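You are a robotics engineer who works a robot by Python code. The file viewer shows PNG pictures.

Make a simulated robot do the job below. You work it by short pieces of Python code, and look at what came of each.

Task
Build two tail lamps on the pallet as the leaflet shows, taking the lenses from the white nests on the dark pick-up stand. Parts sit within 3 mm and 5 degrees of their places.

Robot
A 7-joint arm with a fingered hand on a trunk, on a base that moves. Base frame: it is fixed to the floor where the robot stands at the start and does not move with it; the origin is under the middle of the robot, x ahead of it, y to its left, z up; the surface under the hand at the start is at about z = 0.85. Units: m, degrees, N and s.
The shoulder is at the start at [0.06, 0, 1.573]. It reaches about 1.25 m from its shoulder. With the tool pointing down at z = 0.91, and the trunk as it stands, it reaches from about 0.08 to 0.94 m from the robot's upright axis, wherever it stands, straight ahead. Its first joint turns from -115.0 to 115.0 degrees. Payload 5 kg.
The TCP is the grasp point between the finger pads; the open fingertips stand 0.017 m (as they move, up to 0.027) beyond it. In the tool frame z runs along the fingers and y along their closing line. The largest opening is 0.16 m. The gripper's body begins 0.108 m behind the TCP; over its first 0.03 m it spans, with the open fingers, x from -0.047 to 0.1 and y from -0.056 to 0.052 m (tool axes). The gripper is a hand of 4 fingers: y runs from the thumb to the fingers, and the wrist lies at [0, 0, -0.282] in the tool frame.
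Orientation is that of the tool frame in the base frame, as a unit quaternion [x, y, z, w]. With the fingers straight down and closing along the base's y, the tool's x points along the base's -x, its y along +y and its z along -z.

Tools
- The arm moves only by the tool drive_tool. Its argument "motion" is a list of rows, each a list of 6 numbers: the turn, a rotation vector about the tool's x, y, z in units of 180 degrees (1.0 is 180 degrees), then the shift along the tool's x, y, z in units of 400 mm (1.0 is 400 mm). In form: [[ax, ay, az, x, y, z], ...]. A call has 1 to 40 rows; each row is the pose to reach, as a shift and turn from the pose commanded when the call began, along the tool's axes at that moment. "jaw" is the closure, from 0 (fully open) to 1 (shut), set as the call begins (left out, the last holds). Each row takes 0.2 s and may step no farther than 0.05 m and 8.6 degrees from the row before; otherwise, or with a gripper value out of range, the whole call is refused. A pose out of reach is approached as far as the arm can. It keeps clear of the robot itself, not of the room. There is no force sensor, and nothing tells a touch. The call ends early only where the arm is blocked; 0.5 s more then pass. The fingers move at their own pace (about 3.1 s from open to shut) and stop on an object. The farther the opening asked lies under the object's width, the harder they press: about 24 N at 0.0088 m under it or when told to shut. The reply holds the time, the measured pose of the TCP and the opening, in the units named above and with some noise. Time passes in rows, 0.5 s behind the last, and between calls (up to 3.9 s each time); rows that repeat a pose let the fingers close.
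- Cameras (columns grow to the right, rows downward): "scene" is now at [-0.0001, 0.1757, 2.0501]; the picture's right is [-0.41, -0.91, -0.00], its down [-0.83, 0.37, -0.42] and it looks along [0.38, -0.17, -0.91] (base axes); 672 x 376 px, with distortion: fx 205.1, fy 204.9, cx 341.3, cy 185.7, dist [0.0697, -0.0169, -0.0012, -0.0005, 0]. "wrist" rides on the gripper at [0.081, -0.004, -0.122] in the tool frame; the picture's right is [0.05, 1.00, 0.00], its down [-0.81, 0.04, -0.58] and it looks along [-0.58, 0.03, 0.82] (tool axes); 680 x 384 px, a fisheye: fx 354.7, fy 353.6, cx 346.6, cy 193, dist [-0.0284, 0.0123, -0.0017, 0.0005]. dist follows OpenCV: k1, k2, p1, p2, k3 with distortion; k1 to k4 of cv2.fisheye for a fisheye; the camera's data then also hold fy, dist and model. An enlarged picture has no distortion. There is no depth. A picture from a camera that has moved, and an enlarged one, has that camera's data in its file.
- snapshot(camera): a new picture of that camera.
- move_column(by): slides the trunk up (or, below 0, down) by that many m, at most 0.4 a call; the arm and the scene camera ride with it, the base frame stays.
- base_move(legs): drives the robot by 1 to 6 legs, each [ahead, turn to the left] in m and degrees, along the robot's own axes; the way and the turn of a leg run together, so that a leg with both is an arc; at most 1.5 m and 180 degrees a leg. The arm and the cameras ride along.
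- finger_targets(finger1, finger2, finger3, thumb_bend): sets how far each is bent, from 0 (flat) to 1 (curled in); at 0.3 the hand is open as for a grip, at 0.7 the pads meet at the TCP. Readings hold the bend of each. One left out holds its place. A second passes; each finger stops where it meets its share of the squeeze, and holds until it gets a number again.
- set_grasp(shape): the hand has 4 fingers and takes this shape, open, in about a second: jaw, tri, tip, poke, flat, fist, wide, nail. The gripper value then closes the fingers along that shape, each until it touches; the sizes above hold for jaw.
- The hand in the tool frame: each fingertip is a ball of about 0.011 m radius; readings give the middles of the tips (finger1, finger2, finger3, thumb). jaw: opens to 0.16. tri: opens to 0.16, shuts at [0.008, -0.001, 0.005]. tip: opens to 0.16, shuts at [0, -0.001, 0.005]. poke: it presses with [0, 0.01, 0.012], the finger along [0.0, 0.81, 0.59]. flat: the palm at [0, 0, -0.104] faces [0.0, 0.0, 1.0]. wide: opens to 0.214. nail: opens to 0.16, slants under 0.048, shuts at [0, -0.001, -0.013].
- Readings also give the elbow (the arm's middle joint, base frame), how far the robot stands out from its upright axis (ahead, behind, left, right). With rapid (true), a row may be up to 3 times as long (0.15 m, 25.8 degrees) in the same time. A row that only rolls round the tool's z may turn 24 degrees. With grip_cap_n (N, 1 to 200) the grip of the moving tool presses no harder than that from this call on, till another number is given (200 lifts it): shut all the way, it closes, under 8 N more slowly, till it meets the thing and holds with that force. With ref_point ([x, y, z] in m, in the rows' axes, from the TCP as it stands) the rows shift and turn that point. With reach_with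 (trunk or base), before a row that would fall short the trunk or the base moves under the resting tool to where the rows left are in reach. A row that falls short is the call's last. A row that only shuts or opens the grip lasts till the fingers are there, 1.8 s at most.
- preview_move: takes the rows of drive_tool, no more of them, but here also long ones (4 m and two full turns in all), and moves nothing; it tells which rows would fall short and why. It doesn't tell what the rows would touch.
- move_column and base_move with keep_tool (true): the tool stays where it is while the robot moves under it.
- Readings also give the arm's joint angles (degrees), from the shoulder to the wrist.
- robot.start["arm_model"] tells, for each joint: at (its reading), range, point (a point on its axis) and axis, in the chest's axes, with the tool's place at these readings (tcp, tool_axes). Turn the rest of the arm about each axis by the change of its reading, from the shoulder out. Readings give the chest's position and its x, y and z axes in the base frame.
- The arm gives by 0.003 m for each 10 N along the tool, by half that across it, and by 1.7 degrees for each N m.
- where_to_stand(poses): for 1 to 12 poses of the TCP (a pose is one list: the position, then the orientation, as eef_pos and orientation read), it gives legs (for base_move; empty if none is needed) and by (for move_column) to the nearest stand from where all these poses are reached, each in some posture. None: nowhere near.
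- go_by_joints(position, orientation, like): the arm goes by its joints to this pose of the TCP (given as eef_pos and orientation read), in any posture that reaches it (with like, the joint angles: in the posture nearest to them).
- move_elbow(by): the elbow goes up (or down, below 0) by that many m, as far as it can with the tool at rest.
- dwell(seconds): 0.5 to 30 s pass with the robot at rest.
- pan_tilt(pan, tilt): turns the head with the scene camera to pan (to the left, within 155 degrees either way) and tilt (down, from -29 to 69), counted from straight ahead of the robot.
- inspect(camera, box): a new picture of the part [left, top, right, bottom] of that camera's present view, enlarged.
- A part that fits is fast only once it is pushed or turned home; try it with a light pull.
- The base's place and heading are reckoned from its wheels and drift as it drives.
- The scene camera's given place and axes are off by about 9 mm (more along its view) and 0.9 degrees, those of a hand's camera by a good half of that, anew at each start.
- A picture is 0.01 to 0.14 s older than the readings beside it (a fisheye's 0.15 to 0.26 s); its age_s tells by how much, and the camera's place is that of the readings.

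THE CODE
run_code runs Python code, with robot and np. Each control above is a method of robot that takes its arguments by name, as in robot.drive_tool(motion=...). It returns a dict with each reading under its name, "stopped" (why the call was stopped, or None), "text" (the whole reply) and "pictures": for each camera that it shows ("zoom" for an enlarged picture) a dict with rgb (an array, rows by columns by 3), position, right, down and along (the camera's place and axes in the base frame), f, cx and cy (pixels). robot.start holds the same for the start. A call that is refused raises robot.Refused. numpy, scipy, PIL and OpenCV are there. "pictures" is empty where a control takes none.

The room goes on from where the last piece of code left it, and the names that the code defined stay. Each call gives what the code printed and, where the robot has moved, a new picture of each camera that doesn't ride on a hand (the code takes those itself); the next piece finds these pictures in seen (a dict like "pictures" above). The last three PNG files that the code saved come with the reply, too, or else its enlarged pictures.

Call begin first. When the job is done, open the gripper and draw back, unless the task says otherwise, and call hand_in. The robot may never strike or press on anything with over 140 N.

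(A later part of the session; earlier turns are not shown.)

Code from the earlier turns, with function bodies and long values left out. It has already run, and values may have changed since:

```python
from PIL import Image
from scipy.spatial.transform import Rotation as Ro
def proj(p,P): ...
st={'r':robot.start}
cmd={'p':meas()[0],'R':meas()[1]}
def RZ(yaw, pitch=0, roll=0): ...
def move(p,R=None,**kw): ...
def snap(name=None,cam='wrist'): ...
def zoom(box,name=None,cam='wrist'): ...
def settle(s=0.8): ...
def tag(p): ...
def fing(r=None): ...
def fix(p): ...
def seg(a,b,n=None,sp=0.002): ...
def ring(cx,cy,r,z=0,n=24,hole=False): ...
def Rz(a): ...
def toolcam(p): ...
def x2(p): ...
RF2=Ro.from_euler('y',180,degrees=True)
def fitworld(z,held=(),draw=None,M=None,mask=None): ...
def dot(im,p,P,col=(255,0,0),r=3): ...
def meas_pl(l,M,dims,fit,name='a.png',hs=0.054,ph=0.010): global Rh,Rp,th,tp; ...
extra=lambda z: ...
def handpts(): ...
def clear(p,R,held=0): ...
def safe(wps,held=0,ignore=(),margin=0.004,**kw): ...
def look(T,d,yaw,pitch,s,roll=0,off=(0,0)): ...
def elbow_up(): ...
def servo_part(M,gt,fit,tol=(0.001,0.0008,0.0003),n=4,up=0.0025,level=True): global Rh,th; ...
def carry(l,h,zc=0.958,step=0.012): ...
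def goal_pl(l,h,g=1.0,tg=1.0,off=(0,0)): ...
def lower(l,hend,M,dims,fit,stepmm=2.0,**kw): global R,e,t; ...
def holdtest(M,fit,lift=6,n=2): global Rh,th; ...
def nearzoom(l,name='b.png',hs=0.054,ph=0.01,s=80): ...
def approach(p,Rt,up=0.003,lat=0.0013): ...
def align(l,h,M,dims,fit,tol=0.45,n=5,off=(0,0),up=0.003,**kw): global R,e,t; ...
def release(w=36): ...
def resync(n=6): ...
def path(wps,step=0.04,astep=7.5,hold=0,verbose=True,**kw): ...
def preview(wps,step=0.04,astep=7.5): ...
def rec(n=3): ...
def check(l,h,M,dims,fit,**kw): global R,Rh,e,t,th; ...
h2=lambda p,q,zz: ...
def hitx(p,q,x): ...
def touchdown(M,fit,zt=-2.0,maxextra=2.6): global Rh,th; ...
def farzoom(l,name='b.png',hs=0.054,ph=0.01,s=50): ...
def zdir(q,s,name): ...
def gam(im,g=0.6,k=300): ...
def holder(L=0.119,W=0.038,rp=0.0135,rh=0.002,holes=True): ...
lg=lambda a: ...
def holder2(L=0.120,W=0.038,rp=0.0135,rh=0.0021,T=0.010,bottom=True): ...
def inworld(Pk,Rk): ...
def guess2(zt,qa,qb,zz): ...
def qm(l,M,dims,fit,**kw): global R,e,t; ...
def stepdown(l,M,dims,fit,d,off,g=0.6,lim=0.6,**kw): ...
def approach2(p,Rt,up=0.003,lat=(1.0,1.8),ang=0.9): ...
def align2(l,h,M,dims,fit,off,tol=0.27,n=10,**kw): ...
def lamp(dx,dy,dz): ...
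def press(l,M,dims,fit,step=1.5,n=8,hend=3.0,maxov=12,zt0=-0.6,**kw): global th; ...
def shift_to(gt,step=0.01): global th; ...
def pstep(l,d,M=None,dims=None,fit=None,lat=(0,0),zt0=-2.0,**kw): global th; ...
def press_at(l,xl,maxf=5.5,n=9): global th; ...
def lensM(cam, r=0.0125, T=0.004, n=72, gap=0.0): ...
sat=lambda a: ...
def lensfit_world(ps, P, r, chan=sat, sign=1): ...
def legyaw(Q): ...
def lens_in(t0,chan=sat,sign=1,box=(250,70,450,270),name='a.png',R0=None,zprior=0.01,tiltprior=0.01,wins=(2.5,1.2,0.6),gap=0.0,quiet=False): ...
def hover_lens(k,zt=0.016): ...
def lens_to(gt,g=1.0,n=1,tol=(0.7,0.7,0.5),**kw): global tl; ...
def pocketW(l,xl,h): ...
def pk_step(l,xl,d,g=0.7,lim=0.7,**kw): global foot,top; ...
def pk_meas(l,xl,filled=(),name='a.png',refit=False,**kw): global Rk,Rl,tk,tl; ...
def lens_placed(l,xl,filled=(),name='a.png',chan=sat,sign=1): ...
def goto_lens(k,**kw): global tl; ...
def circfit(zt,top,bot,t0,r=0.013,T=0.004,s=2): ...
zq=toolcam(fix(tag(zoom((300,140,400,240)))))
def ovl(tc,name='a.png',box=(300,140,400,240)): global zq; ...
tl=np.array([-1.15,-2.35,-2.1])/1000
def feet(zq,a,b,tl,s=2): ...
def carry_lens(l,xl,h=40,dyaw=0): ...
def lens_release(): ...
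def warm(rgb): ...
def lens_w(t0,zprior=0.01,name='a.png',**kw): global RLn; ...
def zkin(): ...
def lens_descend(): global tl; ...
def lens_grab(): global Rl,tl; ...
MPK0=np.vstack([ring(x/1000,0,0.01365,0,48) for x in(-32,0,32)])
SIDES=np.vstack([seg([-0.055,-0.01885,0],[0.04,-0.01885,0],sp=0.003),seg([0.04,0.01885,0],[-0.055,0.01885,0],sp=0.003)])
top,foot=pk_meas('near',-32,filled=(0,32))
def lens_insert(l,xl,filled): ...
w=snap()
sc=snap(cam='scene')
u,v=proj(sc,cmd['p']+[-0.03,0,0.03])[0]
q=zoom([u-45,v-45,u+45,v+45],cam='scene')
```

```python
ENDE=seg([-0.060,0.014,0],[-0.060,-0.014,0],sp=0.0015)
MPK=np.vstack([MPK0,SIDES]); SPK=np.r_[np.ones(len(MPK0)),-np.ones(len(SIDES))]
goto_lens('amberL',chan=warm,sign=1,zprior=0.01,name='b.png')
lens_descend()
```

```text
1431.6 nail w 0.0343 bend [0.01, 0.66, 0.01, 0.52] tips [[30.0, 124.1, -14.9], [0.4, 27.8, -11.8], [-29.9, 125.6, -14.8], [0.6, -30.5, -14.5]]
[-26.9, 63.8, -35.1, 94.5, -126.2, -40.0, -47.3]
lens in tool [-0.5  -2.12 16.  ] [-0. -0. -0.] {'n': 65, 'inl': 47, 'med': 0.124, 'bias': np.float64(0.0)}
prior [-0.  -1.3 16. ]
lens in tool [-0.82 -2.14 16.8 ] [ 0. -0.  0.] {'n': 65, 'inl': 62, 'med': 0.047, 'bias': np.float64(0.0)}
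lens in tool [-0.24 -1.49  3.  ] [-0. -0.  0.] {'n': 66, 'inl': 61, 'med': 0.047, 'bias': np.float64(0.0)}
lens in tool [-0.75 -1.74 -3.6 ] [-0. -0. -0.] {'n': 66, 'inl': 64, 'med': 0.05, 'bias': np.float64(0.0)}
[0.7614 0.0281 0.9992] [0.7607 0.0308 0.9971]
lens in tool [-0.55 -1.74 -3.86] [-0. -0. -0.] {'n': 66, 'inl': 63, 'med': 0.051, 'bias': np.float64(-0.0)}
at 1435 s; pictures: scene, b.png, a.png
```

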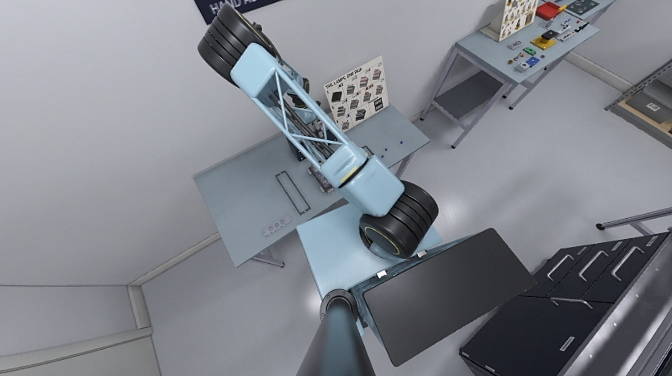

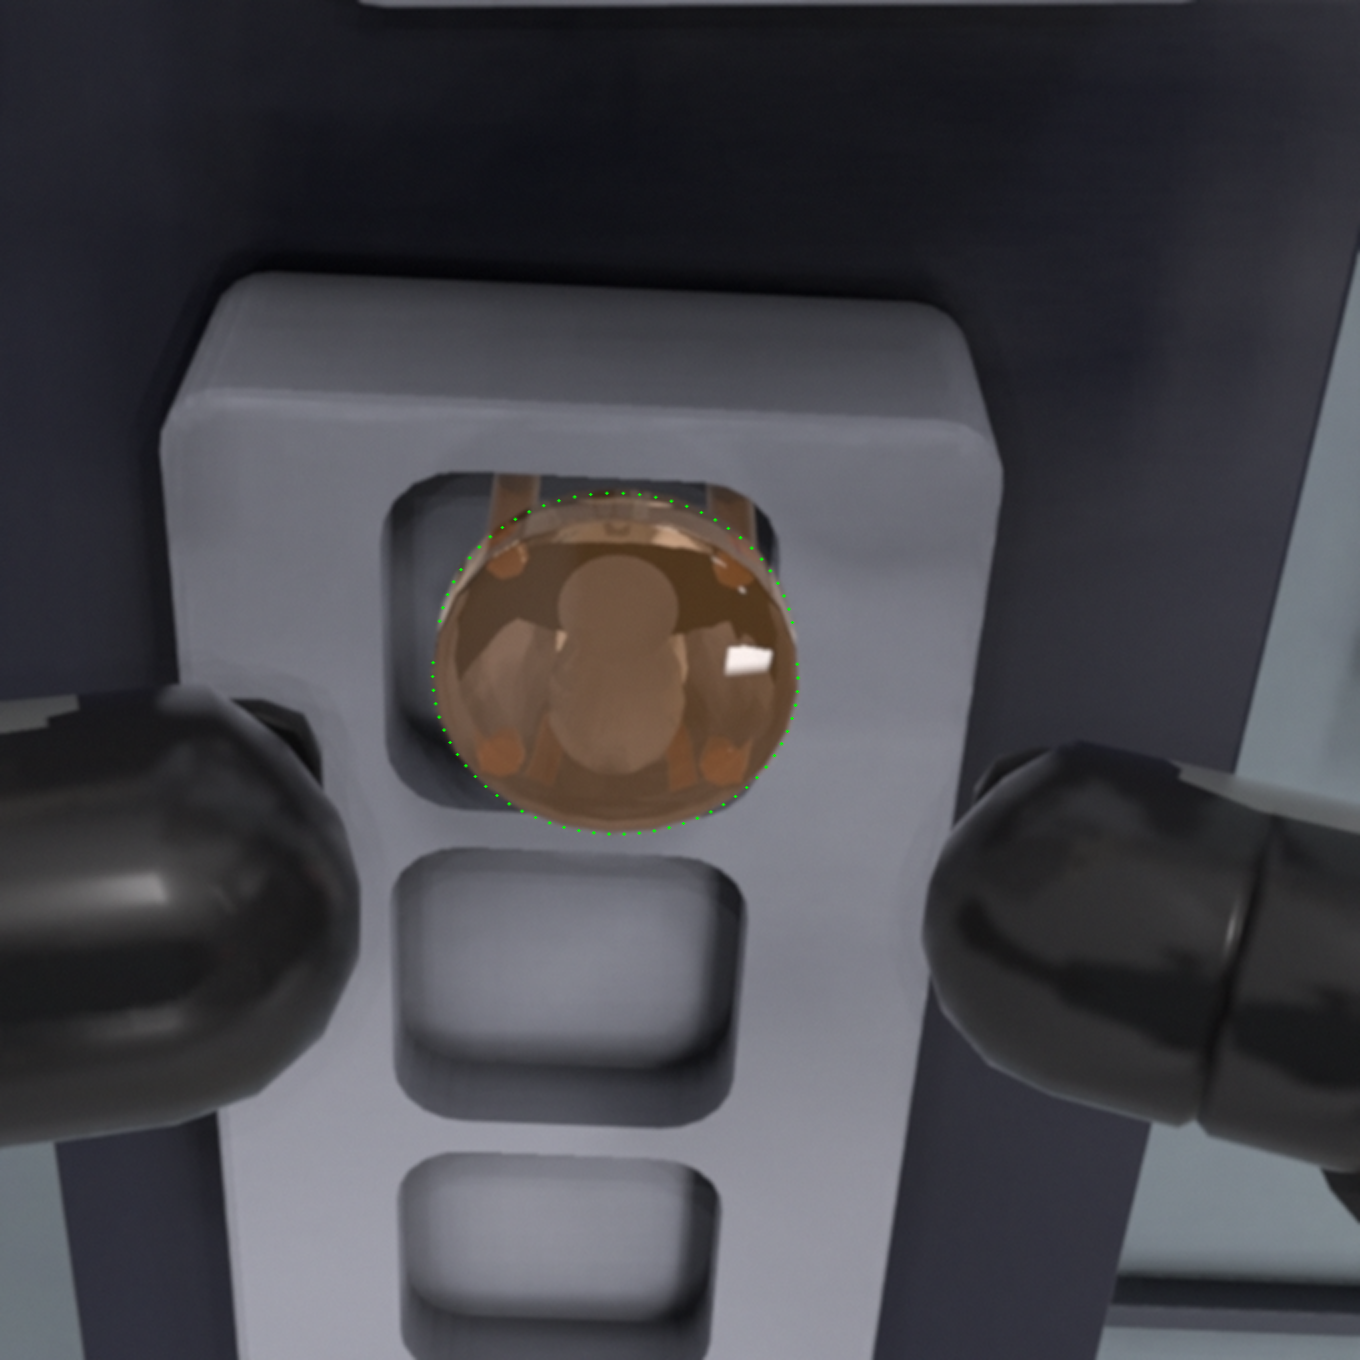

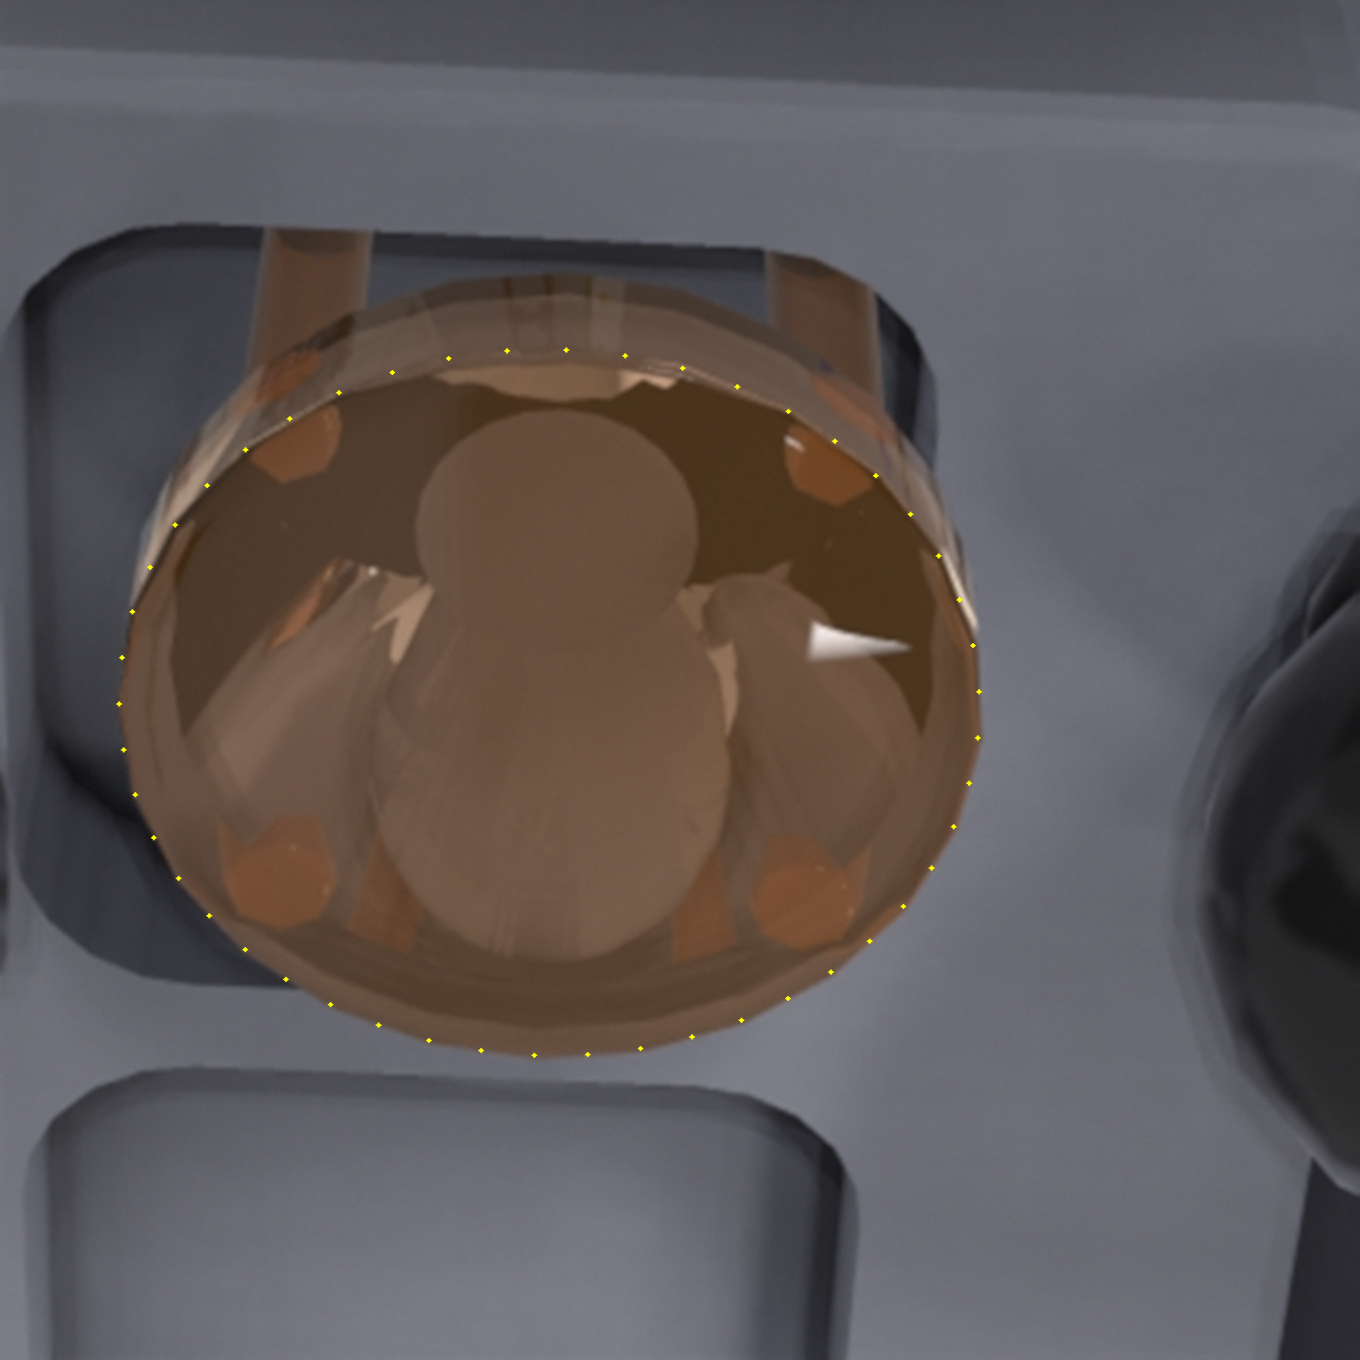

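```python
ok=lens_grab()
zz=toolcam(fix(tag(zoom((480,80,680,280))))); im=gam(x2(zz),0.55,330)
for h in (32,28,24,20):
    dot(im,zz,ring(0.036,0.0856,0.0025,-(h-15.3)/1000,12)[:,:3],(255,0,0),2)
dot(im,zz,ring(0.032,0.0856,0.013,-(18.2-15.3)/1000,36)[:,:3],(0,255,0),2)
dot(im,zz,st['r']['fingertips'][0],(0,255,255),4)
Image.fromarray(im).save('b.png')
```

```text
1438.1 nail w 0.0179 bend [0.05, 0.72, 0.07, 0.55] tips [[30.2, 120.4, -11.1], [0.4, 18.7, -11.8], [-30.3, 117.7, -8.9], [-0.6, -24.5, -14.1]]
lens in tool [-0.13 -2.   -3.6 ] [ 0. -0.  0.] {'n': 42, 'inl': 38, 'med': 0.04, 'bias': np.float64(-0.0)}
1440.7 nail w 0.0164 bend [0.05, 0.71, 0.07, 0.55] tips [[30.2, 120.4, -11.1], [-0.4, 17.7, -11.1], [-30.3, 117.7, -8.9], [0.3, -23.0, -13.9]]
lens in tool [ 0.5  -1.63 -3.6 ] [0. 0. 0.] {'n': 38, 'inl': 31, 'med': 0.067, 'bias': np.float64(-0.0)}
lens in tool [ 0.44 -1.66 -3.6 ] [0. 0. 0.] {'n': 38, 'inl': 30, 'med': 0.064, 'bias': np.float64(-0.0)}
1445.6 nail w 0.0164 bend [0.05, 0.71, 0.07, 0.55] tips [[30.2, 120.4, -11.1], [-0.4, 17.7, -11.1], [-30.3, 117.7, -8.9], [0.3, -23.0, -13.9]]
lens in tool [-0.07 -1.78 -2.77] [ 0. -0.  0.] {'n': 38, 'inl': 37, 'med': 0.072, 'bias': np.float64(0.0)}
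at 1446 s; pictures: scene, a.png, b.png
```

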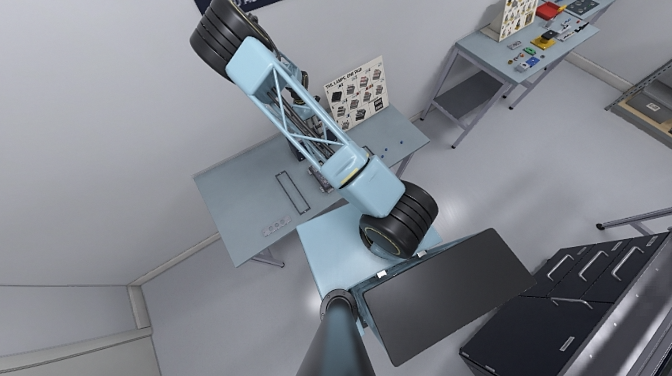

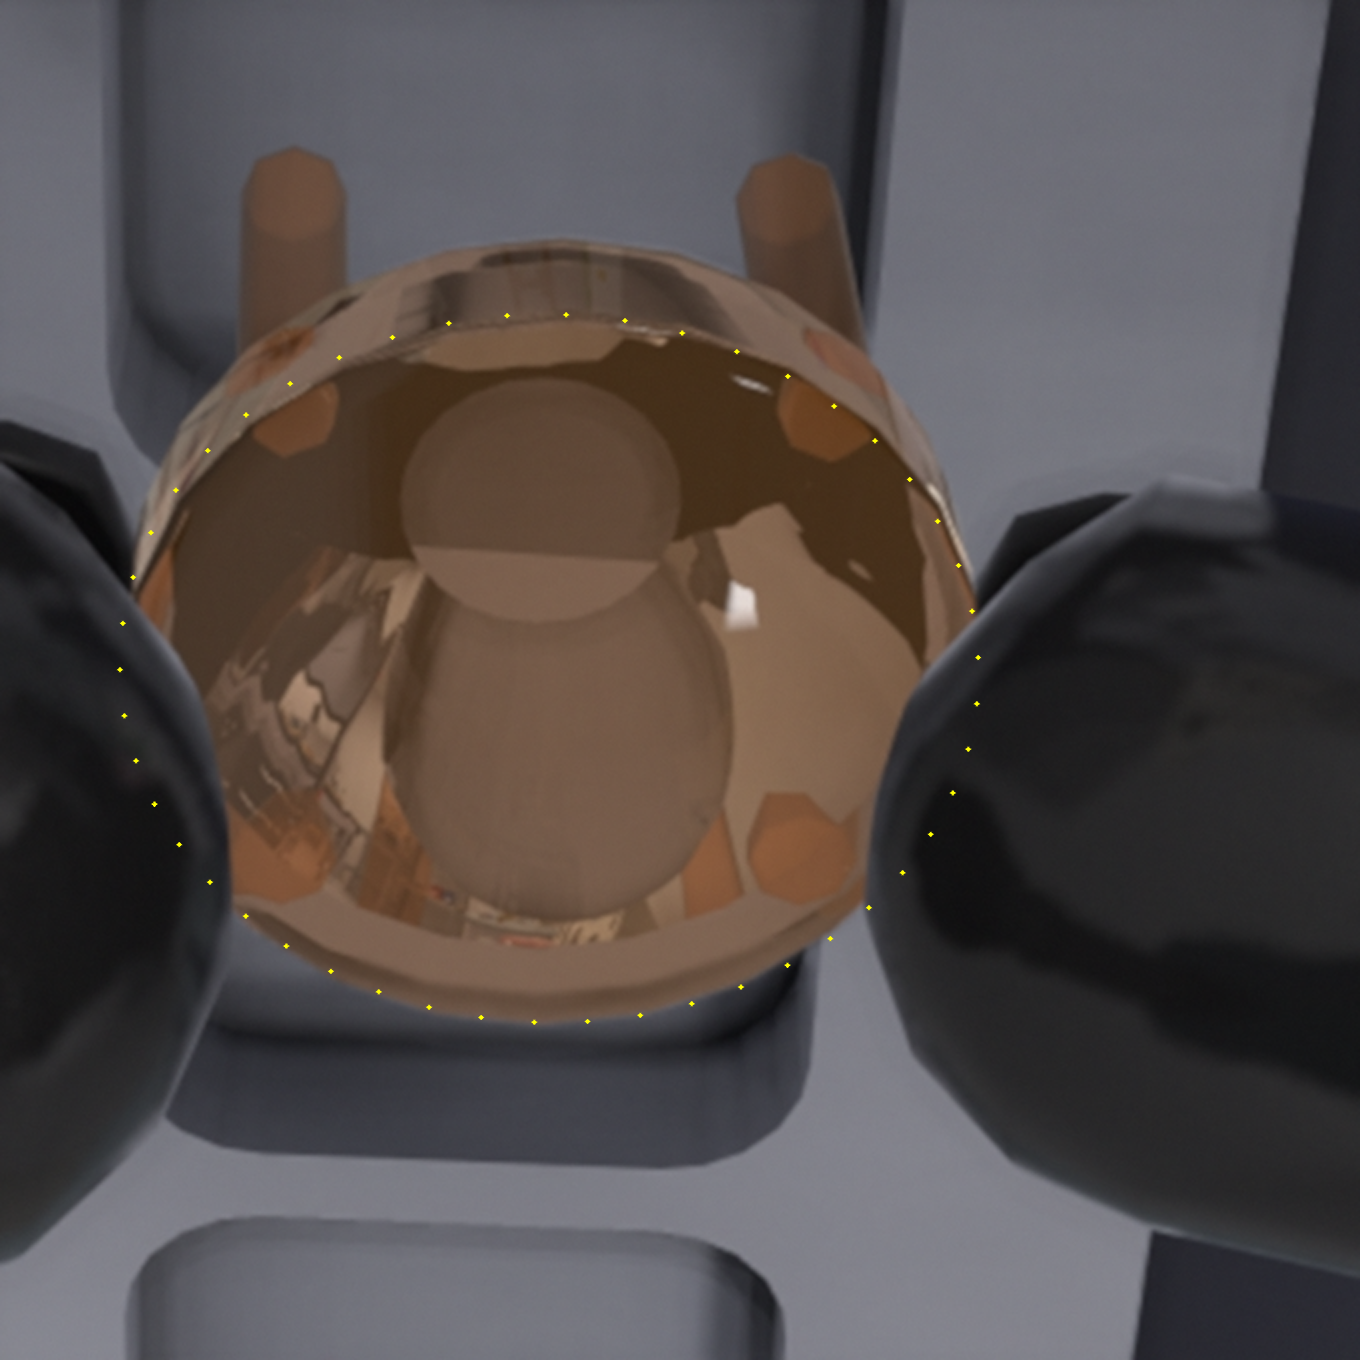

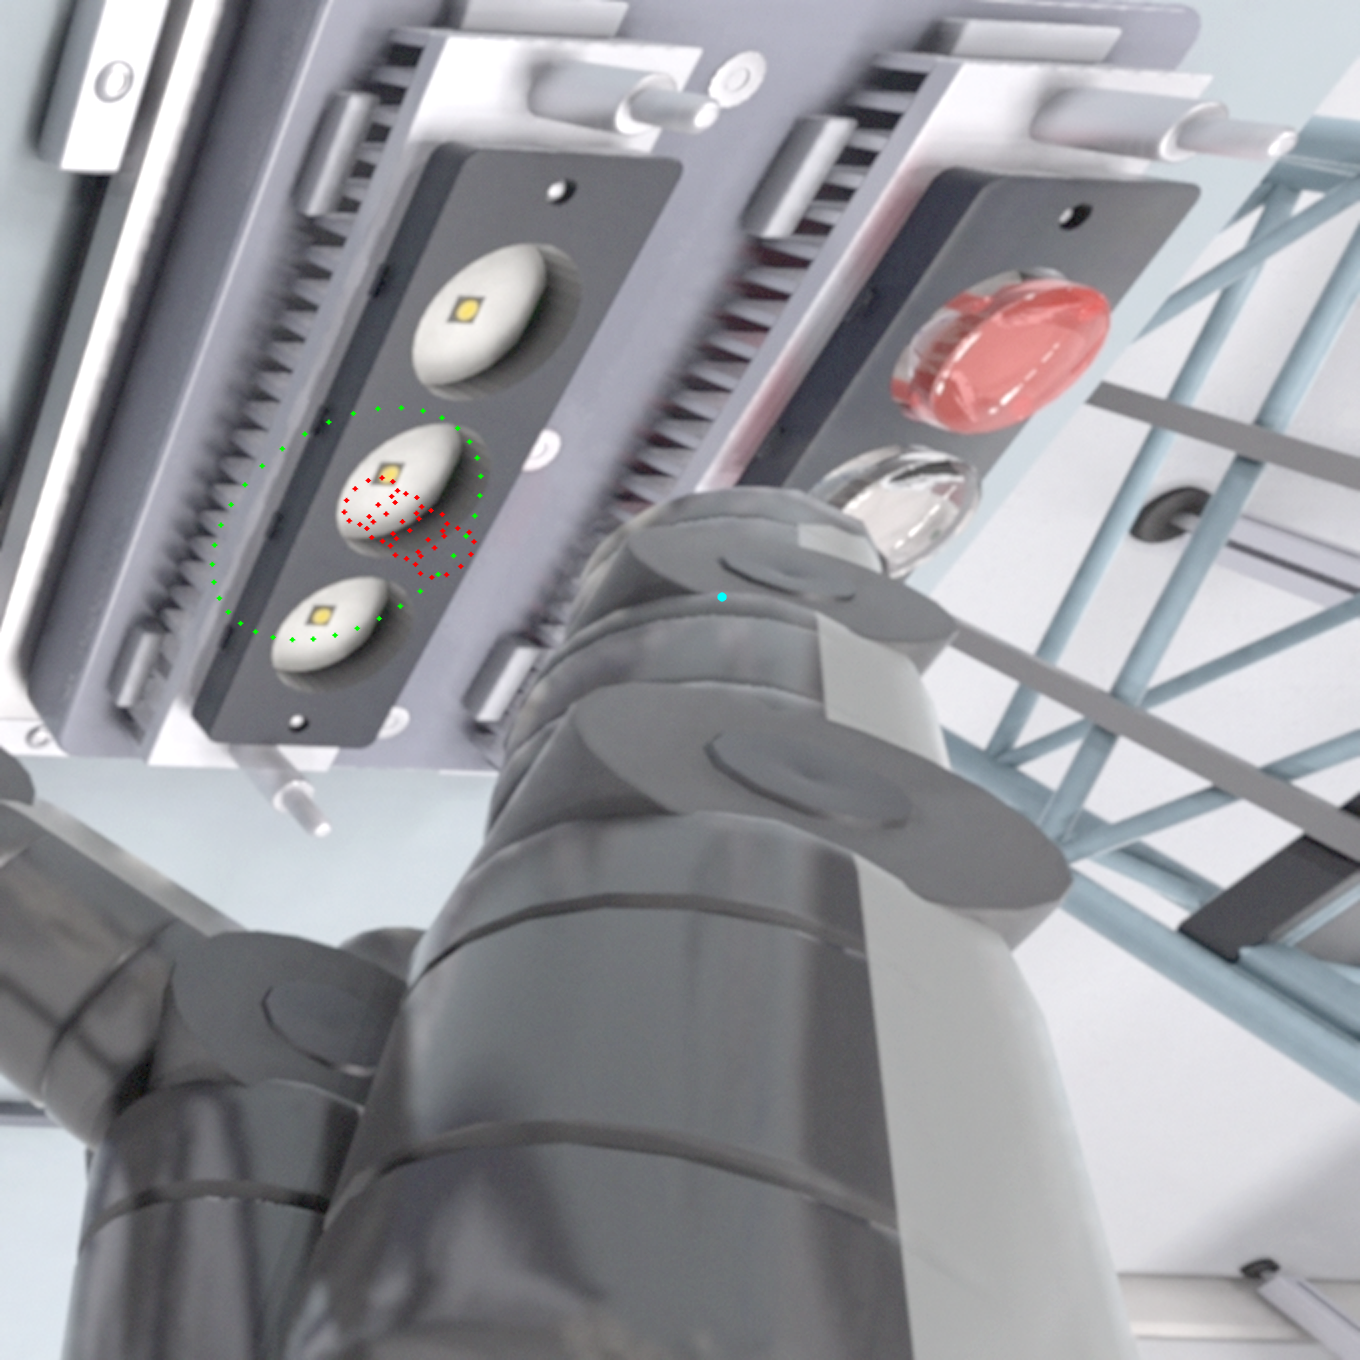

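```python
Rl,yw=feet(zq,(294,193),(787,200),tl)
Rl=Ro.from_rotvec((Rl*RF2.inv()).as_rotvec()-np.radians([0,1.0,0]))*RF2
carry_lens('far',32,h=46,dyaw=1.0)
ovl(tl*1000,'b.png')
top,foot=pk_meas('far',32)
```

```text
feet [[8.0, -10.48, 12.73], [8.51, 5.28, 12.73]] spacing 15.8 yaw -1.8 centre [ 0.51 -2.35 12.73]
tilt [ 2.1  2.1 -0. ]
1450.4 nail w 0.0164 bend [0.05, 0.71, 0.07, 0.55] tips [[30.2, 120.4, -11.1], [-0.4, 17.7, -11.1], [-30.3, 117.7, -8.9], [0.3, -23.0, -13.9]]
1452.9 nail w 0.0164 bend [0.05, 0.71, 0.07, 0.55] tips [[30.2, 120.4, -11.1], [-0.4, 17.7, -11.1], [-30.3, 117.7, -8.9], [0.3, -23.0, -13.9]]
top [-0.41  1.19 45.62] foot [-0.67  0.51 29.64] | tool [-0.07 -1.78 -2.77] [2.1 1.1 0. ] yaw 0.4 160 130 0.113 cmd h 44.2 [[17.7, -11.1], [-23.0, -13.9]]
at 1453 s; pictures: scene, b.png, a.png
```

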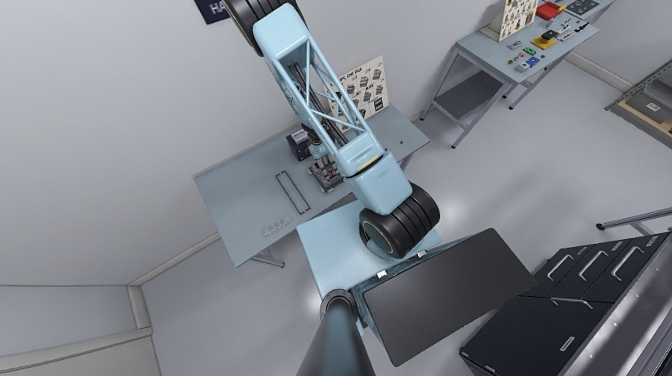

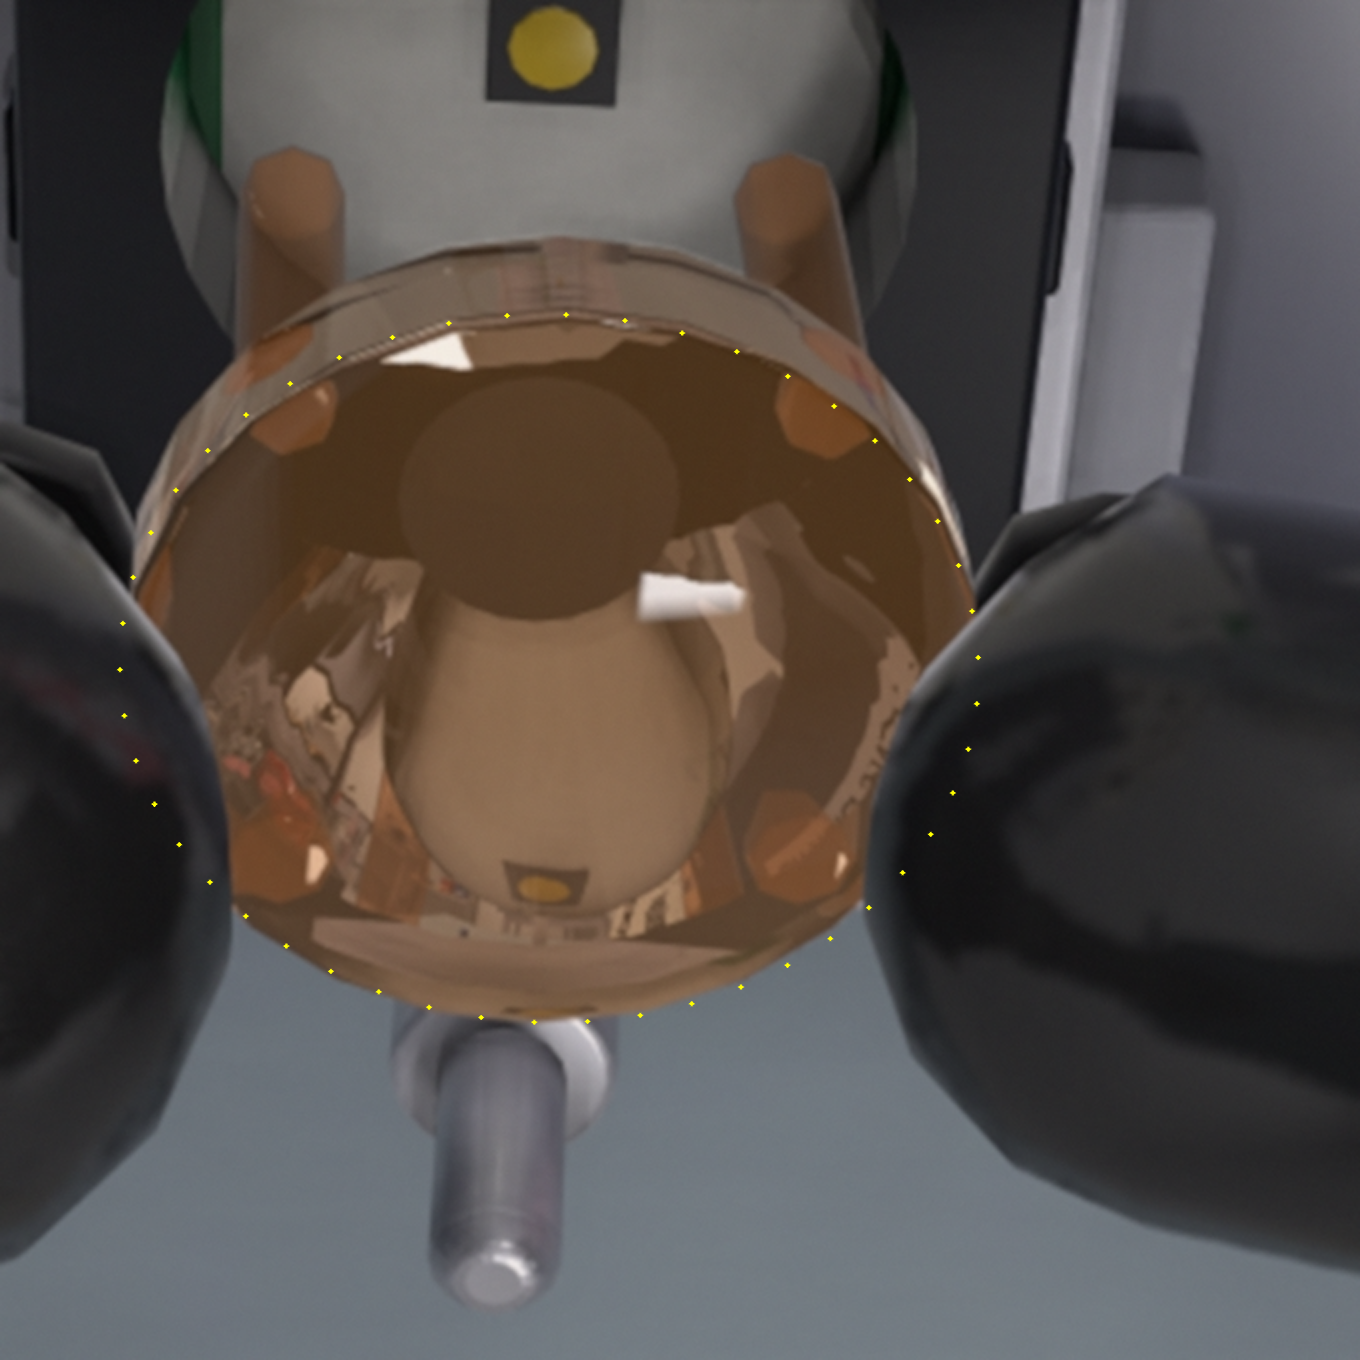

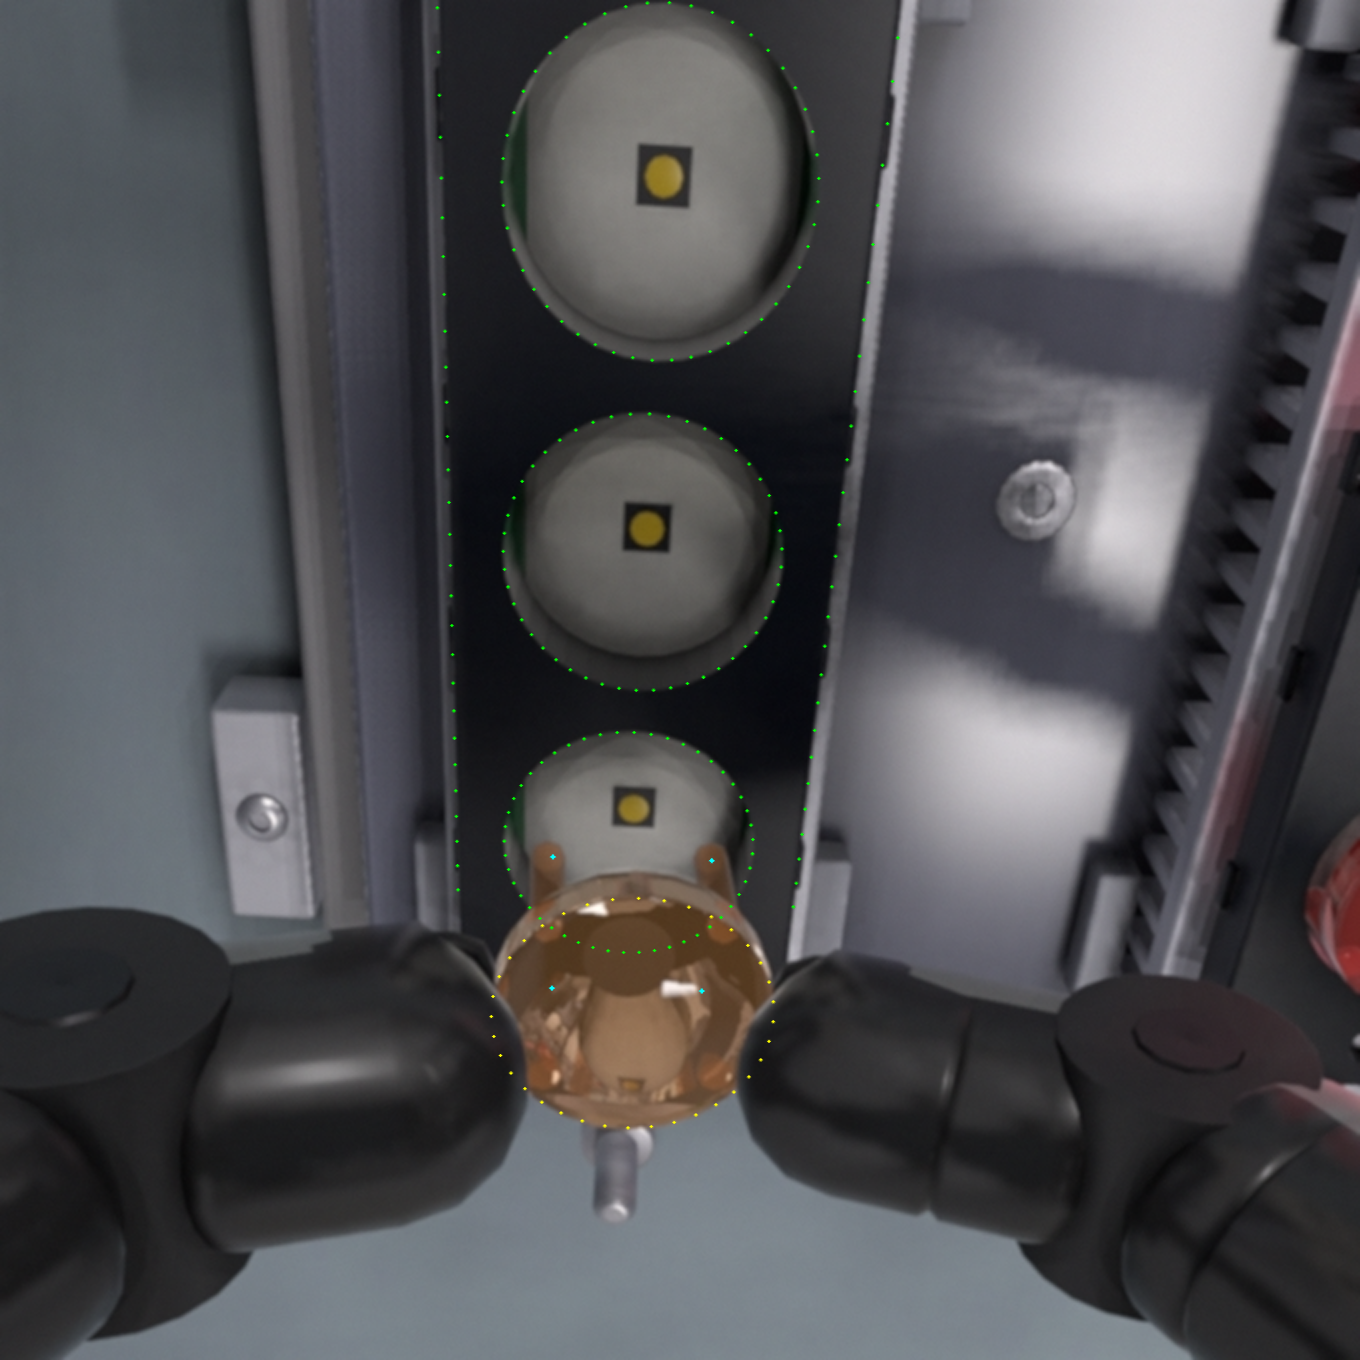

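```python
move(cmd['p']+lamp(0.5,-0.6,-3),RZ(100.55-1.0),verbose=False); settle(0.6)
top,foot=pk_meas('far',32,name=None)
lens_insert('far',32,()); fing()
```

```text
top [-0.34 -0.49 42.85] foot [-0.63 -1.15 26.86] | tool [-0.07 -1.78 -2.77] [2.1 1.1 0. ] yaw -1.2 162 135 0.114 cmd h 41.2 [[17.7, -11.1], [-23.0, -13.9]]
top [ 0.59  0.74 34.27] foot [ 0.31  0.07 18.29] | tool [-0.07 -1.78 -2.77] [2.1 1.1 0. ] yaw -1.2 159 131 0.101 cmd h 32.9 [[17.7, -11.1], [-23.0, -13.9]]
top [ 1.02  0.66 30.39] foot [ 0.74 -0.03 14.41] | tool [-0.07 -1.78 -2.77] [2.1 1.1 0. ] yaw -1.2 156 131 0.096 cmd h 29.4 [[17.7, -11.1], [-23.0, -13.9]]
top [ 0.44  1.49 26.56] foot [ 0.16  0.8  10.58] | tool [-0.07 -1.78 -2.77] [2.1 1.1 0. ] yaw -1.0 143 122 0.07 cmd h 25.2 [[17.7, -11.1], [-23.0, -13.9]]
top [-0.22  0.48 23.01] foot [-0.51 -0.19  7.03] | tool [-0.07 -1.78 -2.77] [2.1 1.1 0. ] yaw -1.1 135 120 0.067 cmd h 21.7 [[17.7, -11.1], [-23.0, -13.9]]
1459.1 nail w 0.0164 bend [0.05, 0.71, 0.07, 0.55] tips [[30.2, 120.4, -11.1], [-0.4, 17.7, -11.1], [-30.3, 117.7, -8.9], [0.3, -23.0, -13.9]]
at 1459 s; pictures: scene, a.png
```

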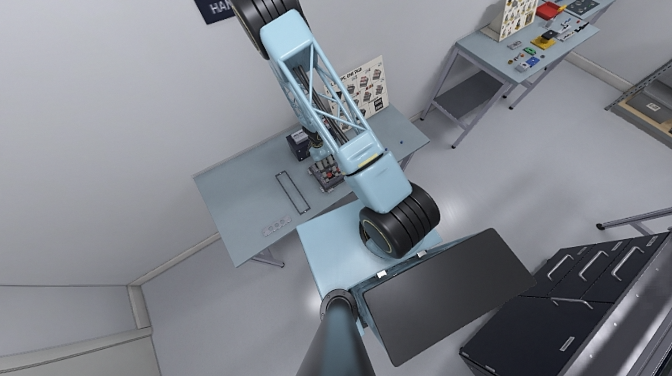

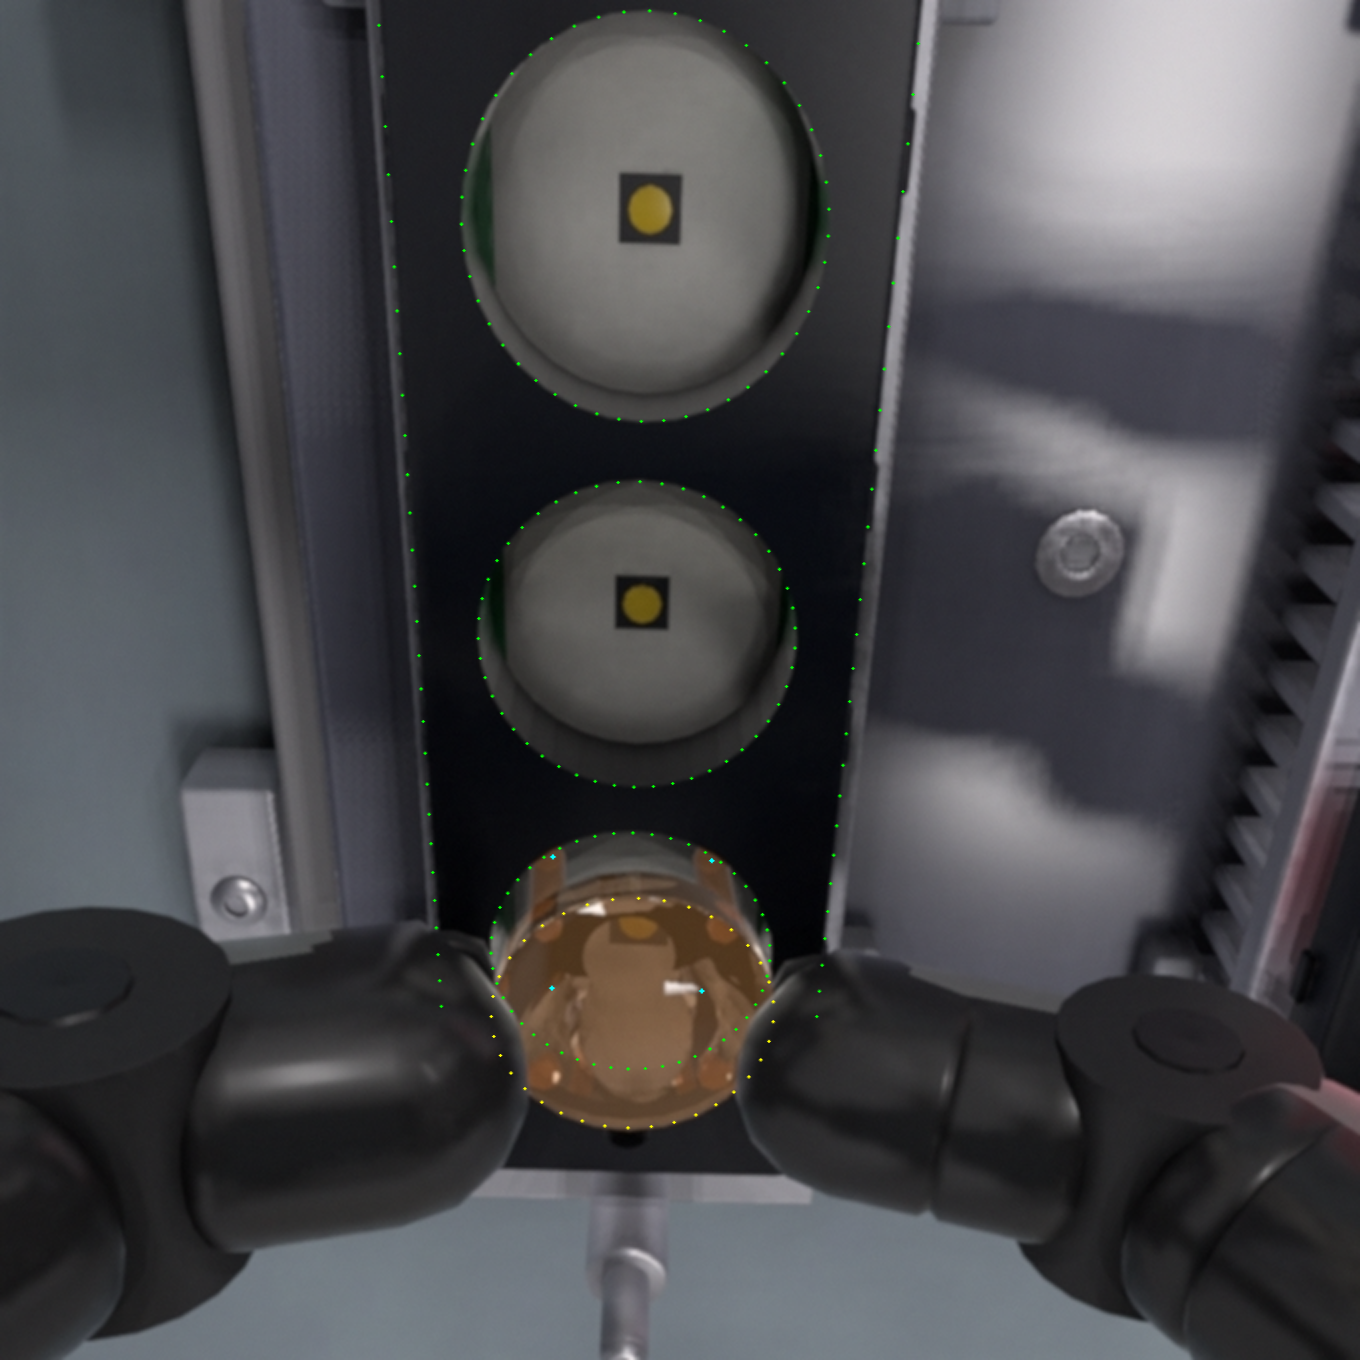

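```python
pk_step('far',32,2.5,name=None)
pk_step('far',32,max(1.3,top[2]-18.5),g=0.4,name=None); fing()
lens_release()
lens_placed('far',32,filled=(32,),name='b.png')
goto_lens('redR2',chan=warm,sign=1,zprior=0.01,name=None)
lens_descend()
```

```text
top [-0.1   0.13 20.4 ] foot [-0.42 -0.53  4.42] | tool [-0.07 -1.78 -2.77] [2.1 1.1 0. ] yaw -1.2 136 121 0.081 cmd h 19.2 [[17.7, -11.1], [-23.0, -13.9]]
top [ 0.09  0.08 18.46] foot [-0.21 -0.6   2.48] | tool [-0.07 -1.78 -2.77] [2.1 1.1 0. ] yaw -1.1 131 121 0.07 cmd h 17.3 [[17.7, -11.1], [-23.0, -13.9]]
1461.1 nail w 0.0165 bend [0.05, 0.71, 0.07, 0.55] tips [[30.2, 120.4, -11.1], [-0.4, 17.7, -11.1], [-30.3, 117.7, -8.9], [0.3, -23.0, -13.9]]
1463.4 nail w 0.0331 bend [0.02, 0.66, 0.03, 0.51] tips [[30.4, 123.2, -14.0], [-0.2, 26.8, -10.8], [-29.3, 122.0, -13.2], [0.1, -30.4, -13.8]]
lens in pocket [ 1.1  -0.05 16.79]
1471.1 nail w 0.0335 bend [0.02, 0.66, 0.03, 0.52] tips [[29.4, 122.7, -13.4], [0.1, 27.8, -10.2], [-30.4, 122.6, -12.4], [0.1, -30.4, -13.8]]
[-13.7, 64.0, -31.9, 89.8, -132.5, -40.6, -72.9]
lens in tool [ 2.04 -1.47 16.  ] [ 0. -0.  0.] {'n': 65, 'inl': 47, 'med': 0.127, 'bias': np.float64(0.0)}
prior [ 0.  -1.3 16. ]
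lens in tool [ 1.71 -1.46 16.8 ] [-0. -0. -0.] {'n': 65, 'inl': 63, 'med': 0.039, 'bias': np.float64(0.0)}
lens in tool [-1.78 -1.82  3.  ] [ 0. -0.  0.] {'n': 64, 'inl': 61, 'med': 0.049, 'bias': np.float64(0.0)}
lens in tool [-0.46 -1.35 -3.6 ] [ 0. -0.  0.] {'n': 64, 'inl': 53, 'med': 0.076, 'bias': np.float64(0.0)}
[ 0.7814 -0.1003  0.9992] [ 0.7804 -0.0977  0.9975]
lens in tool [ 0.3  -1.37 -4.56] [ 0. -0. -0.] {'n': 64, 'inl': 61, 'med': 0.044, 'bias': np.float64(-0.0)}
at 1474 s; pictures: scene, b.png, a.png
```

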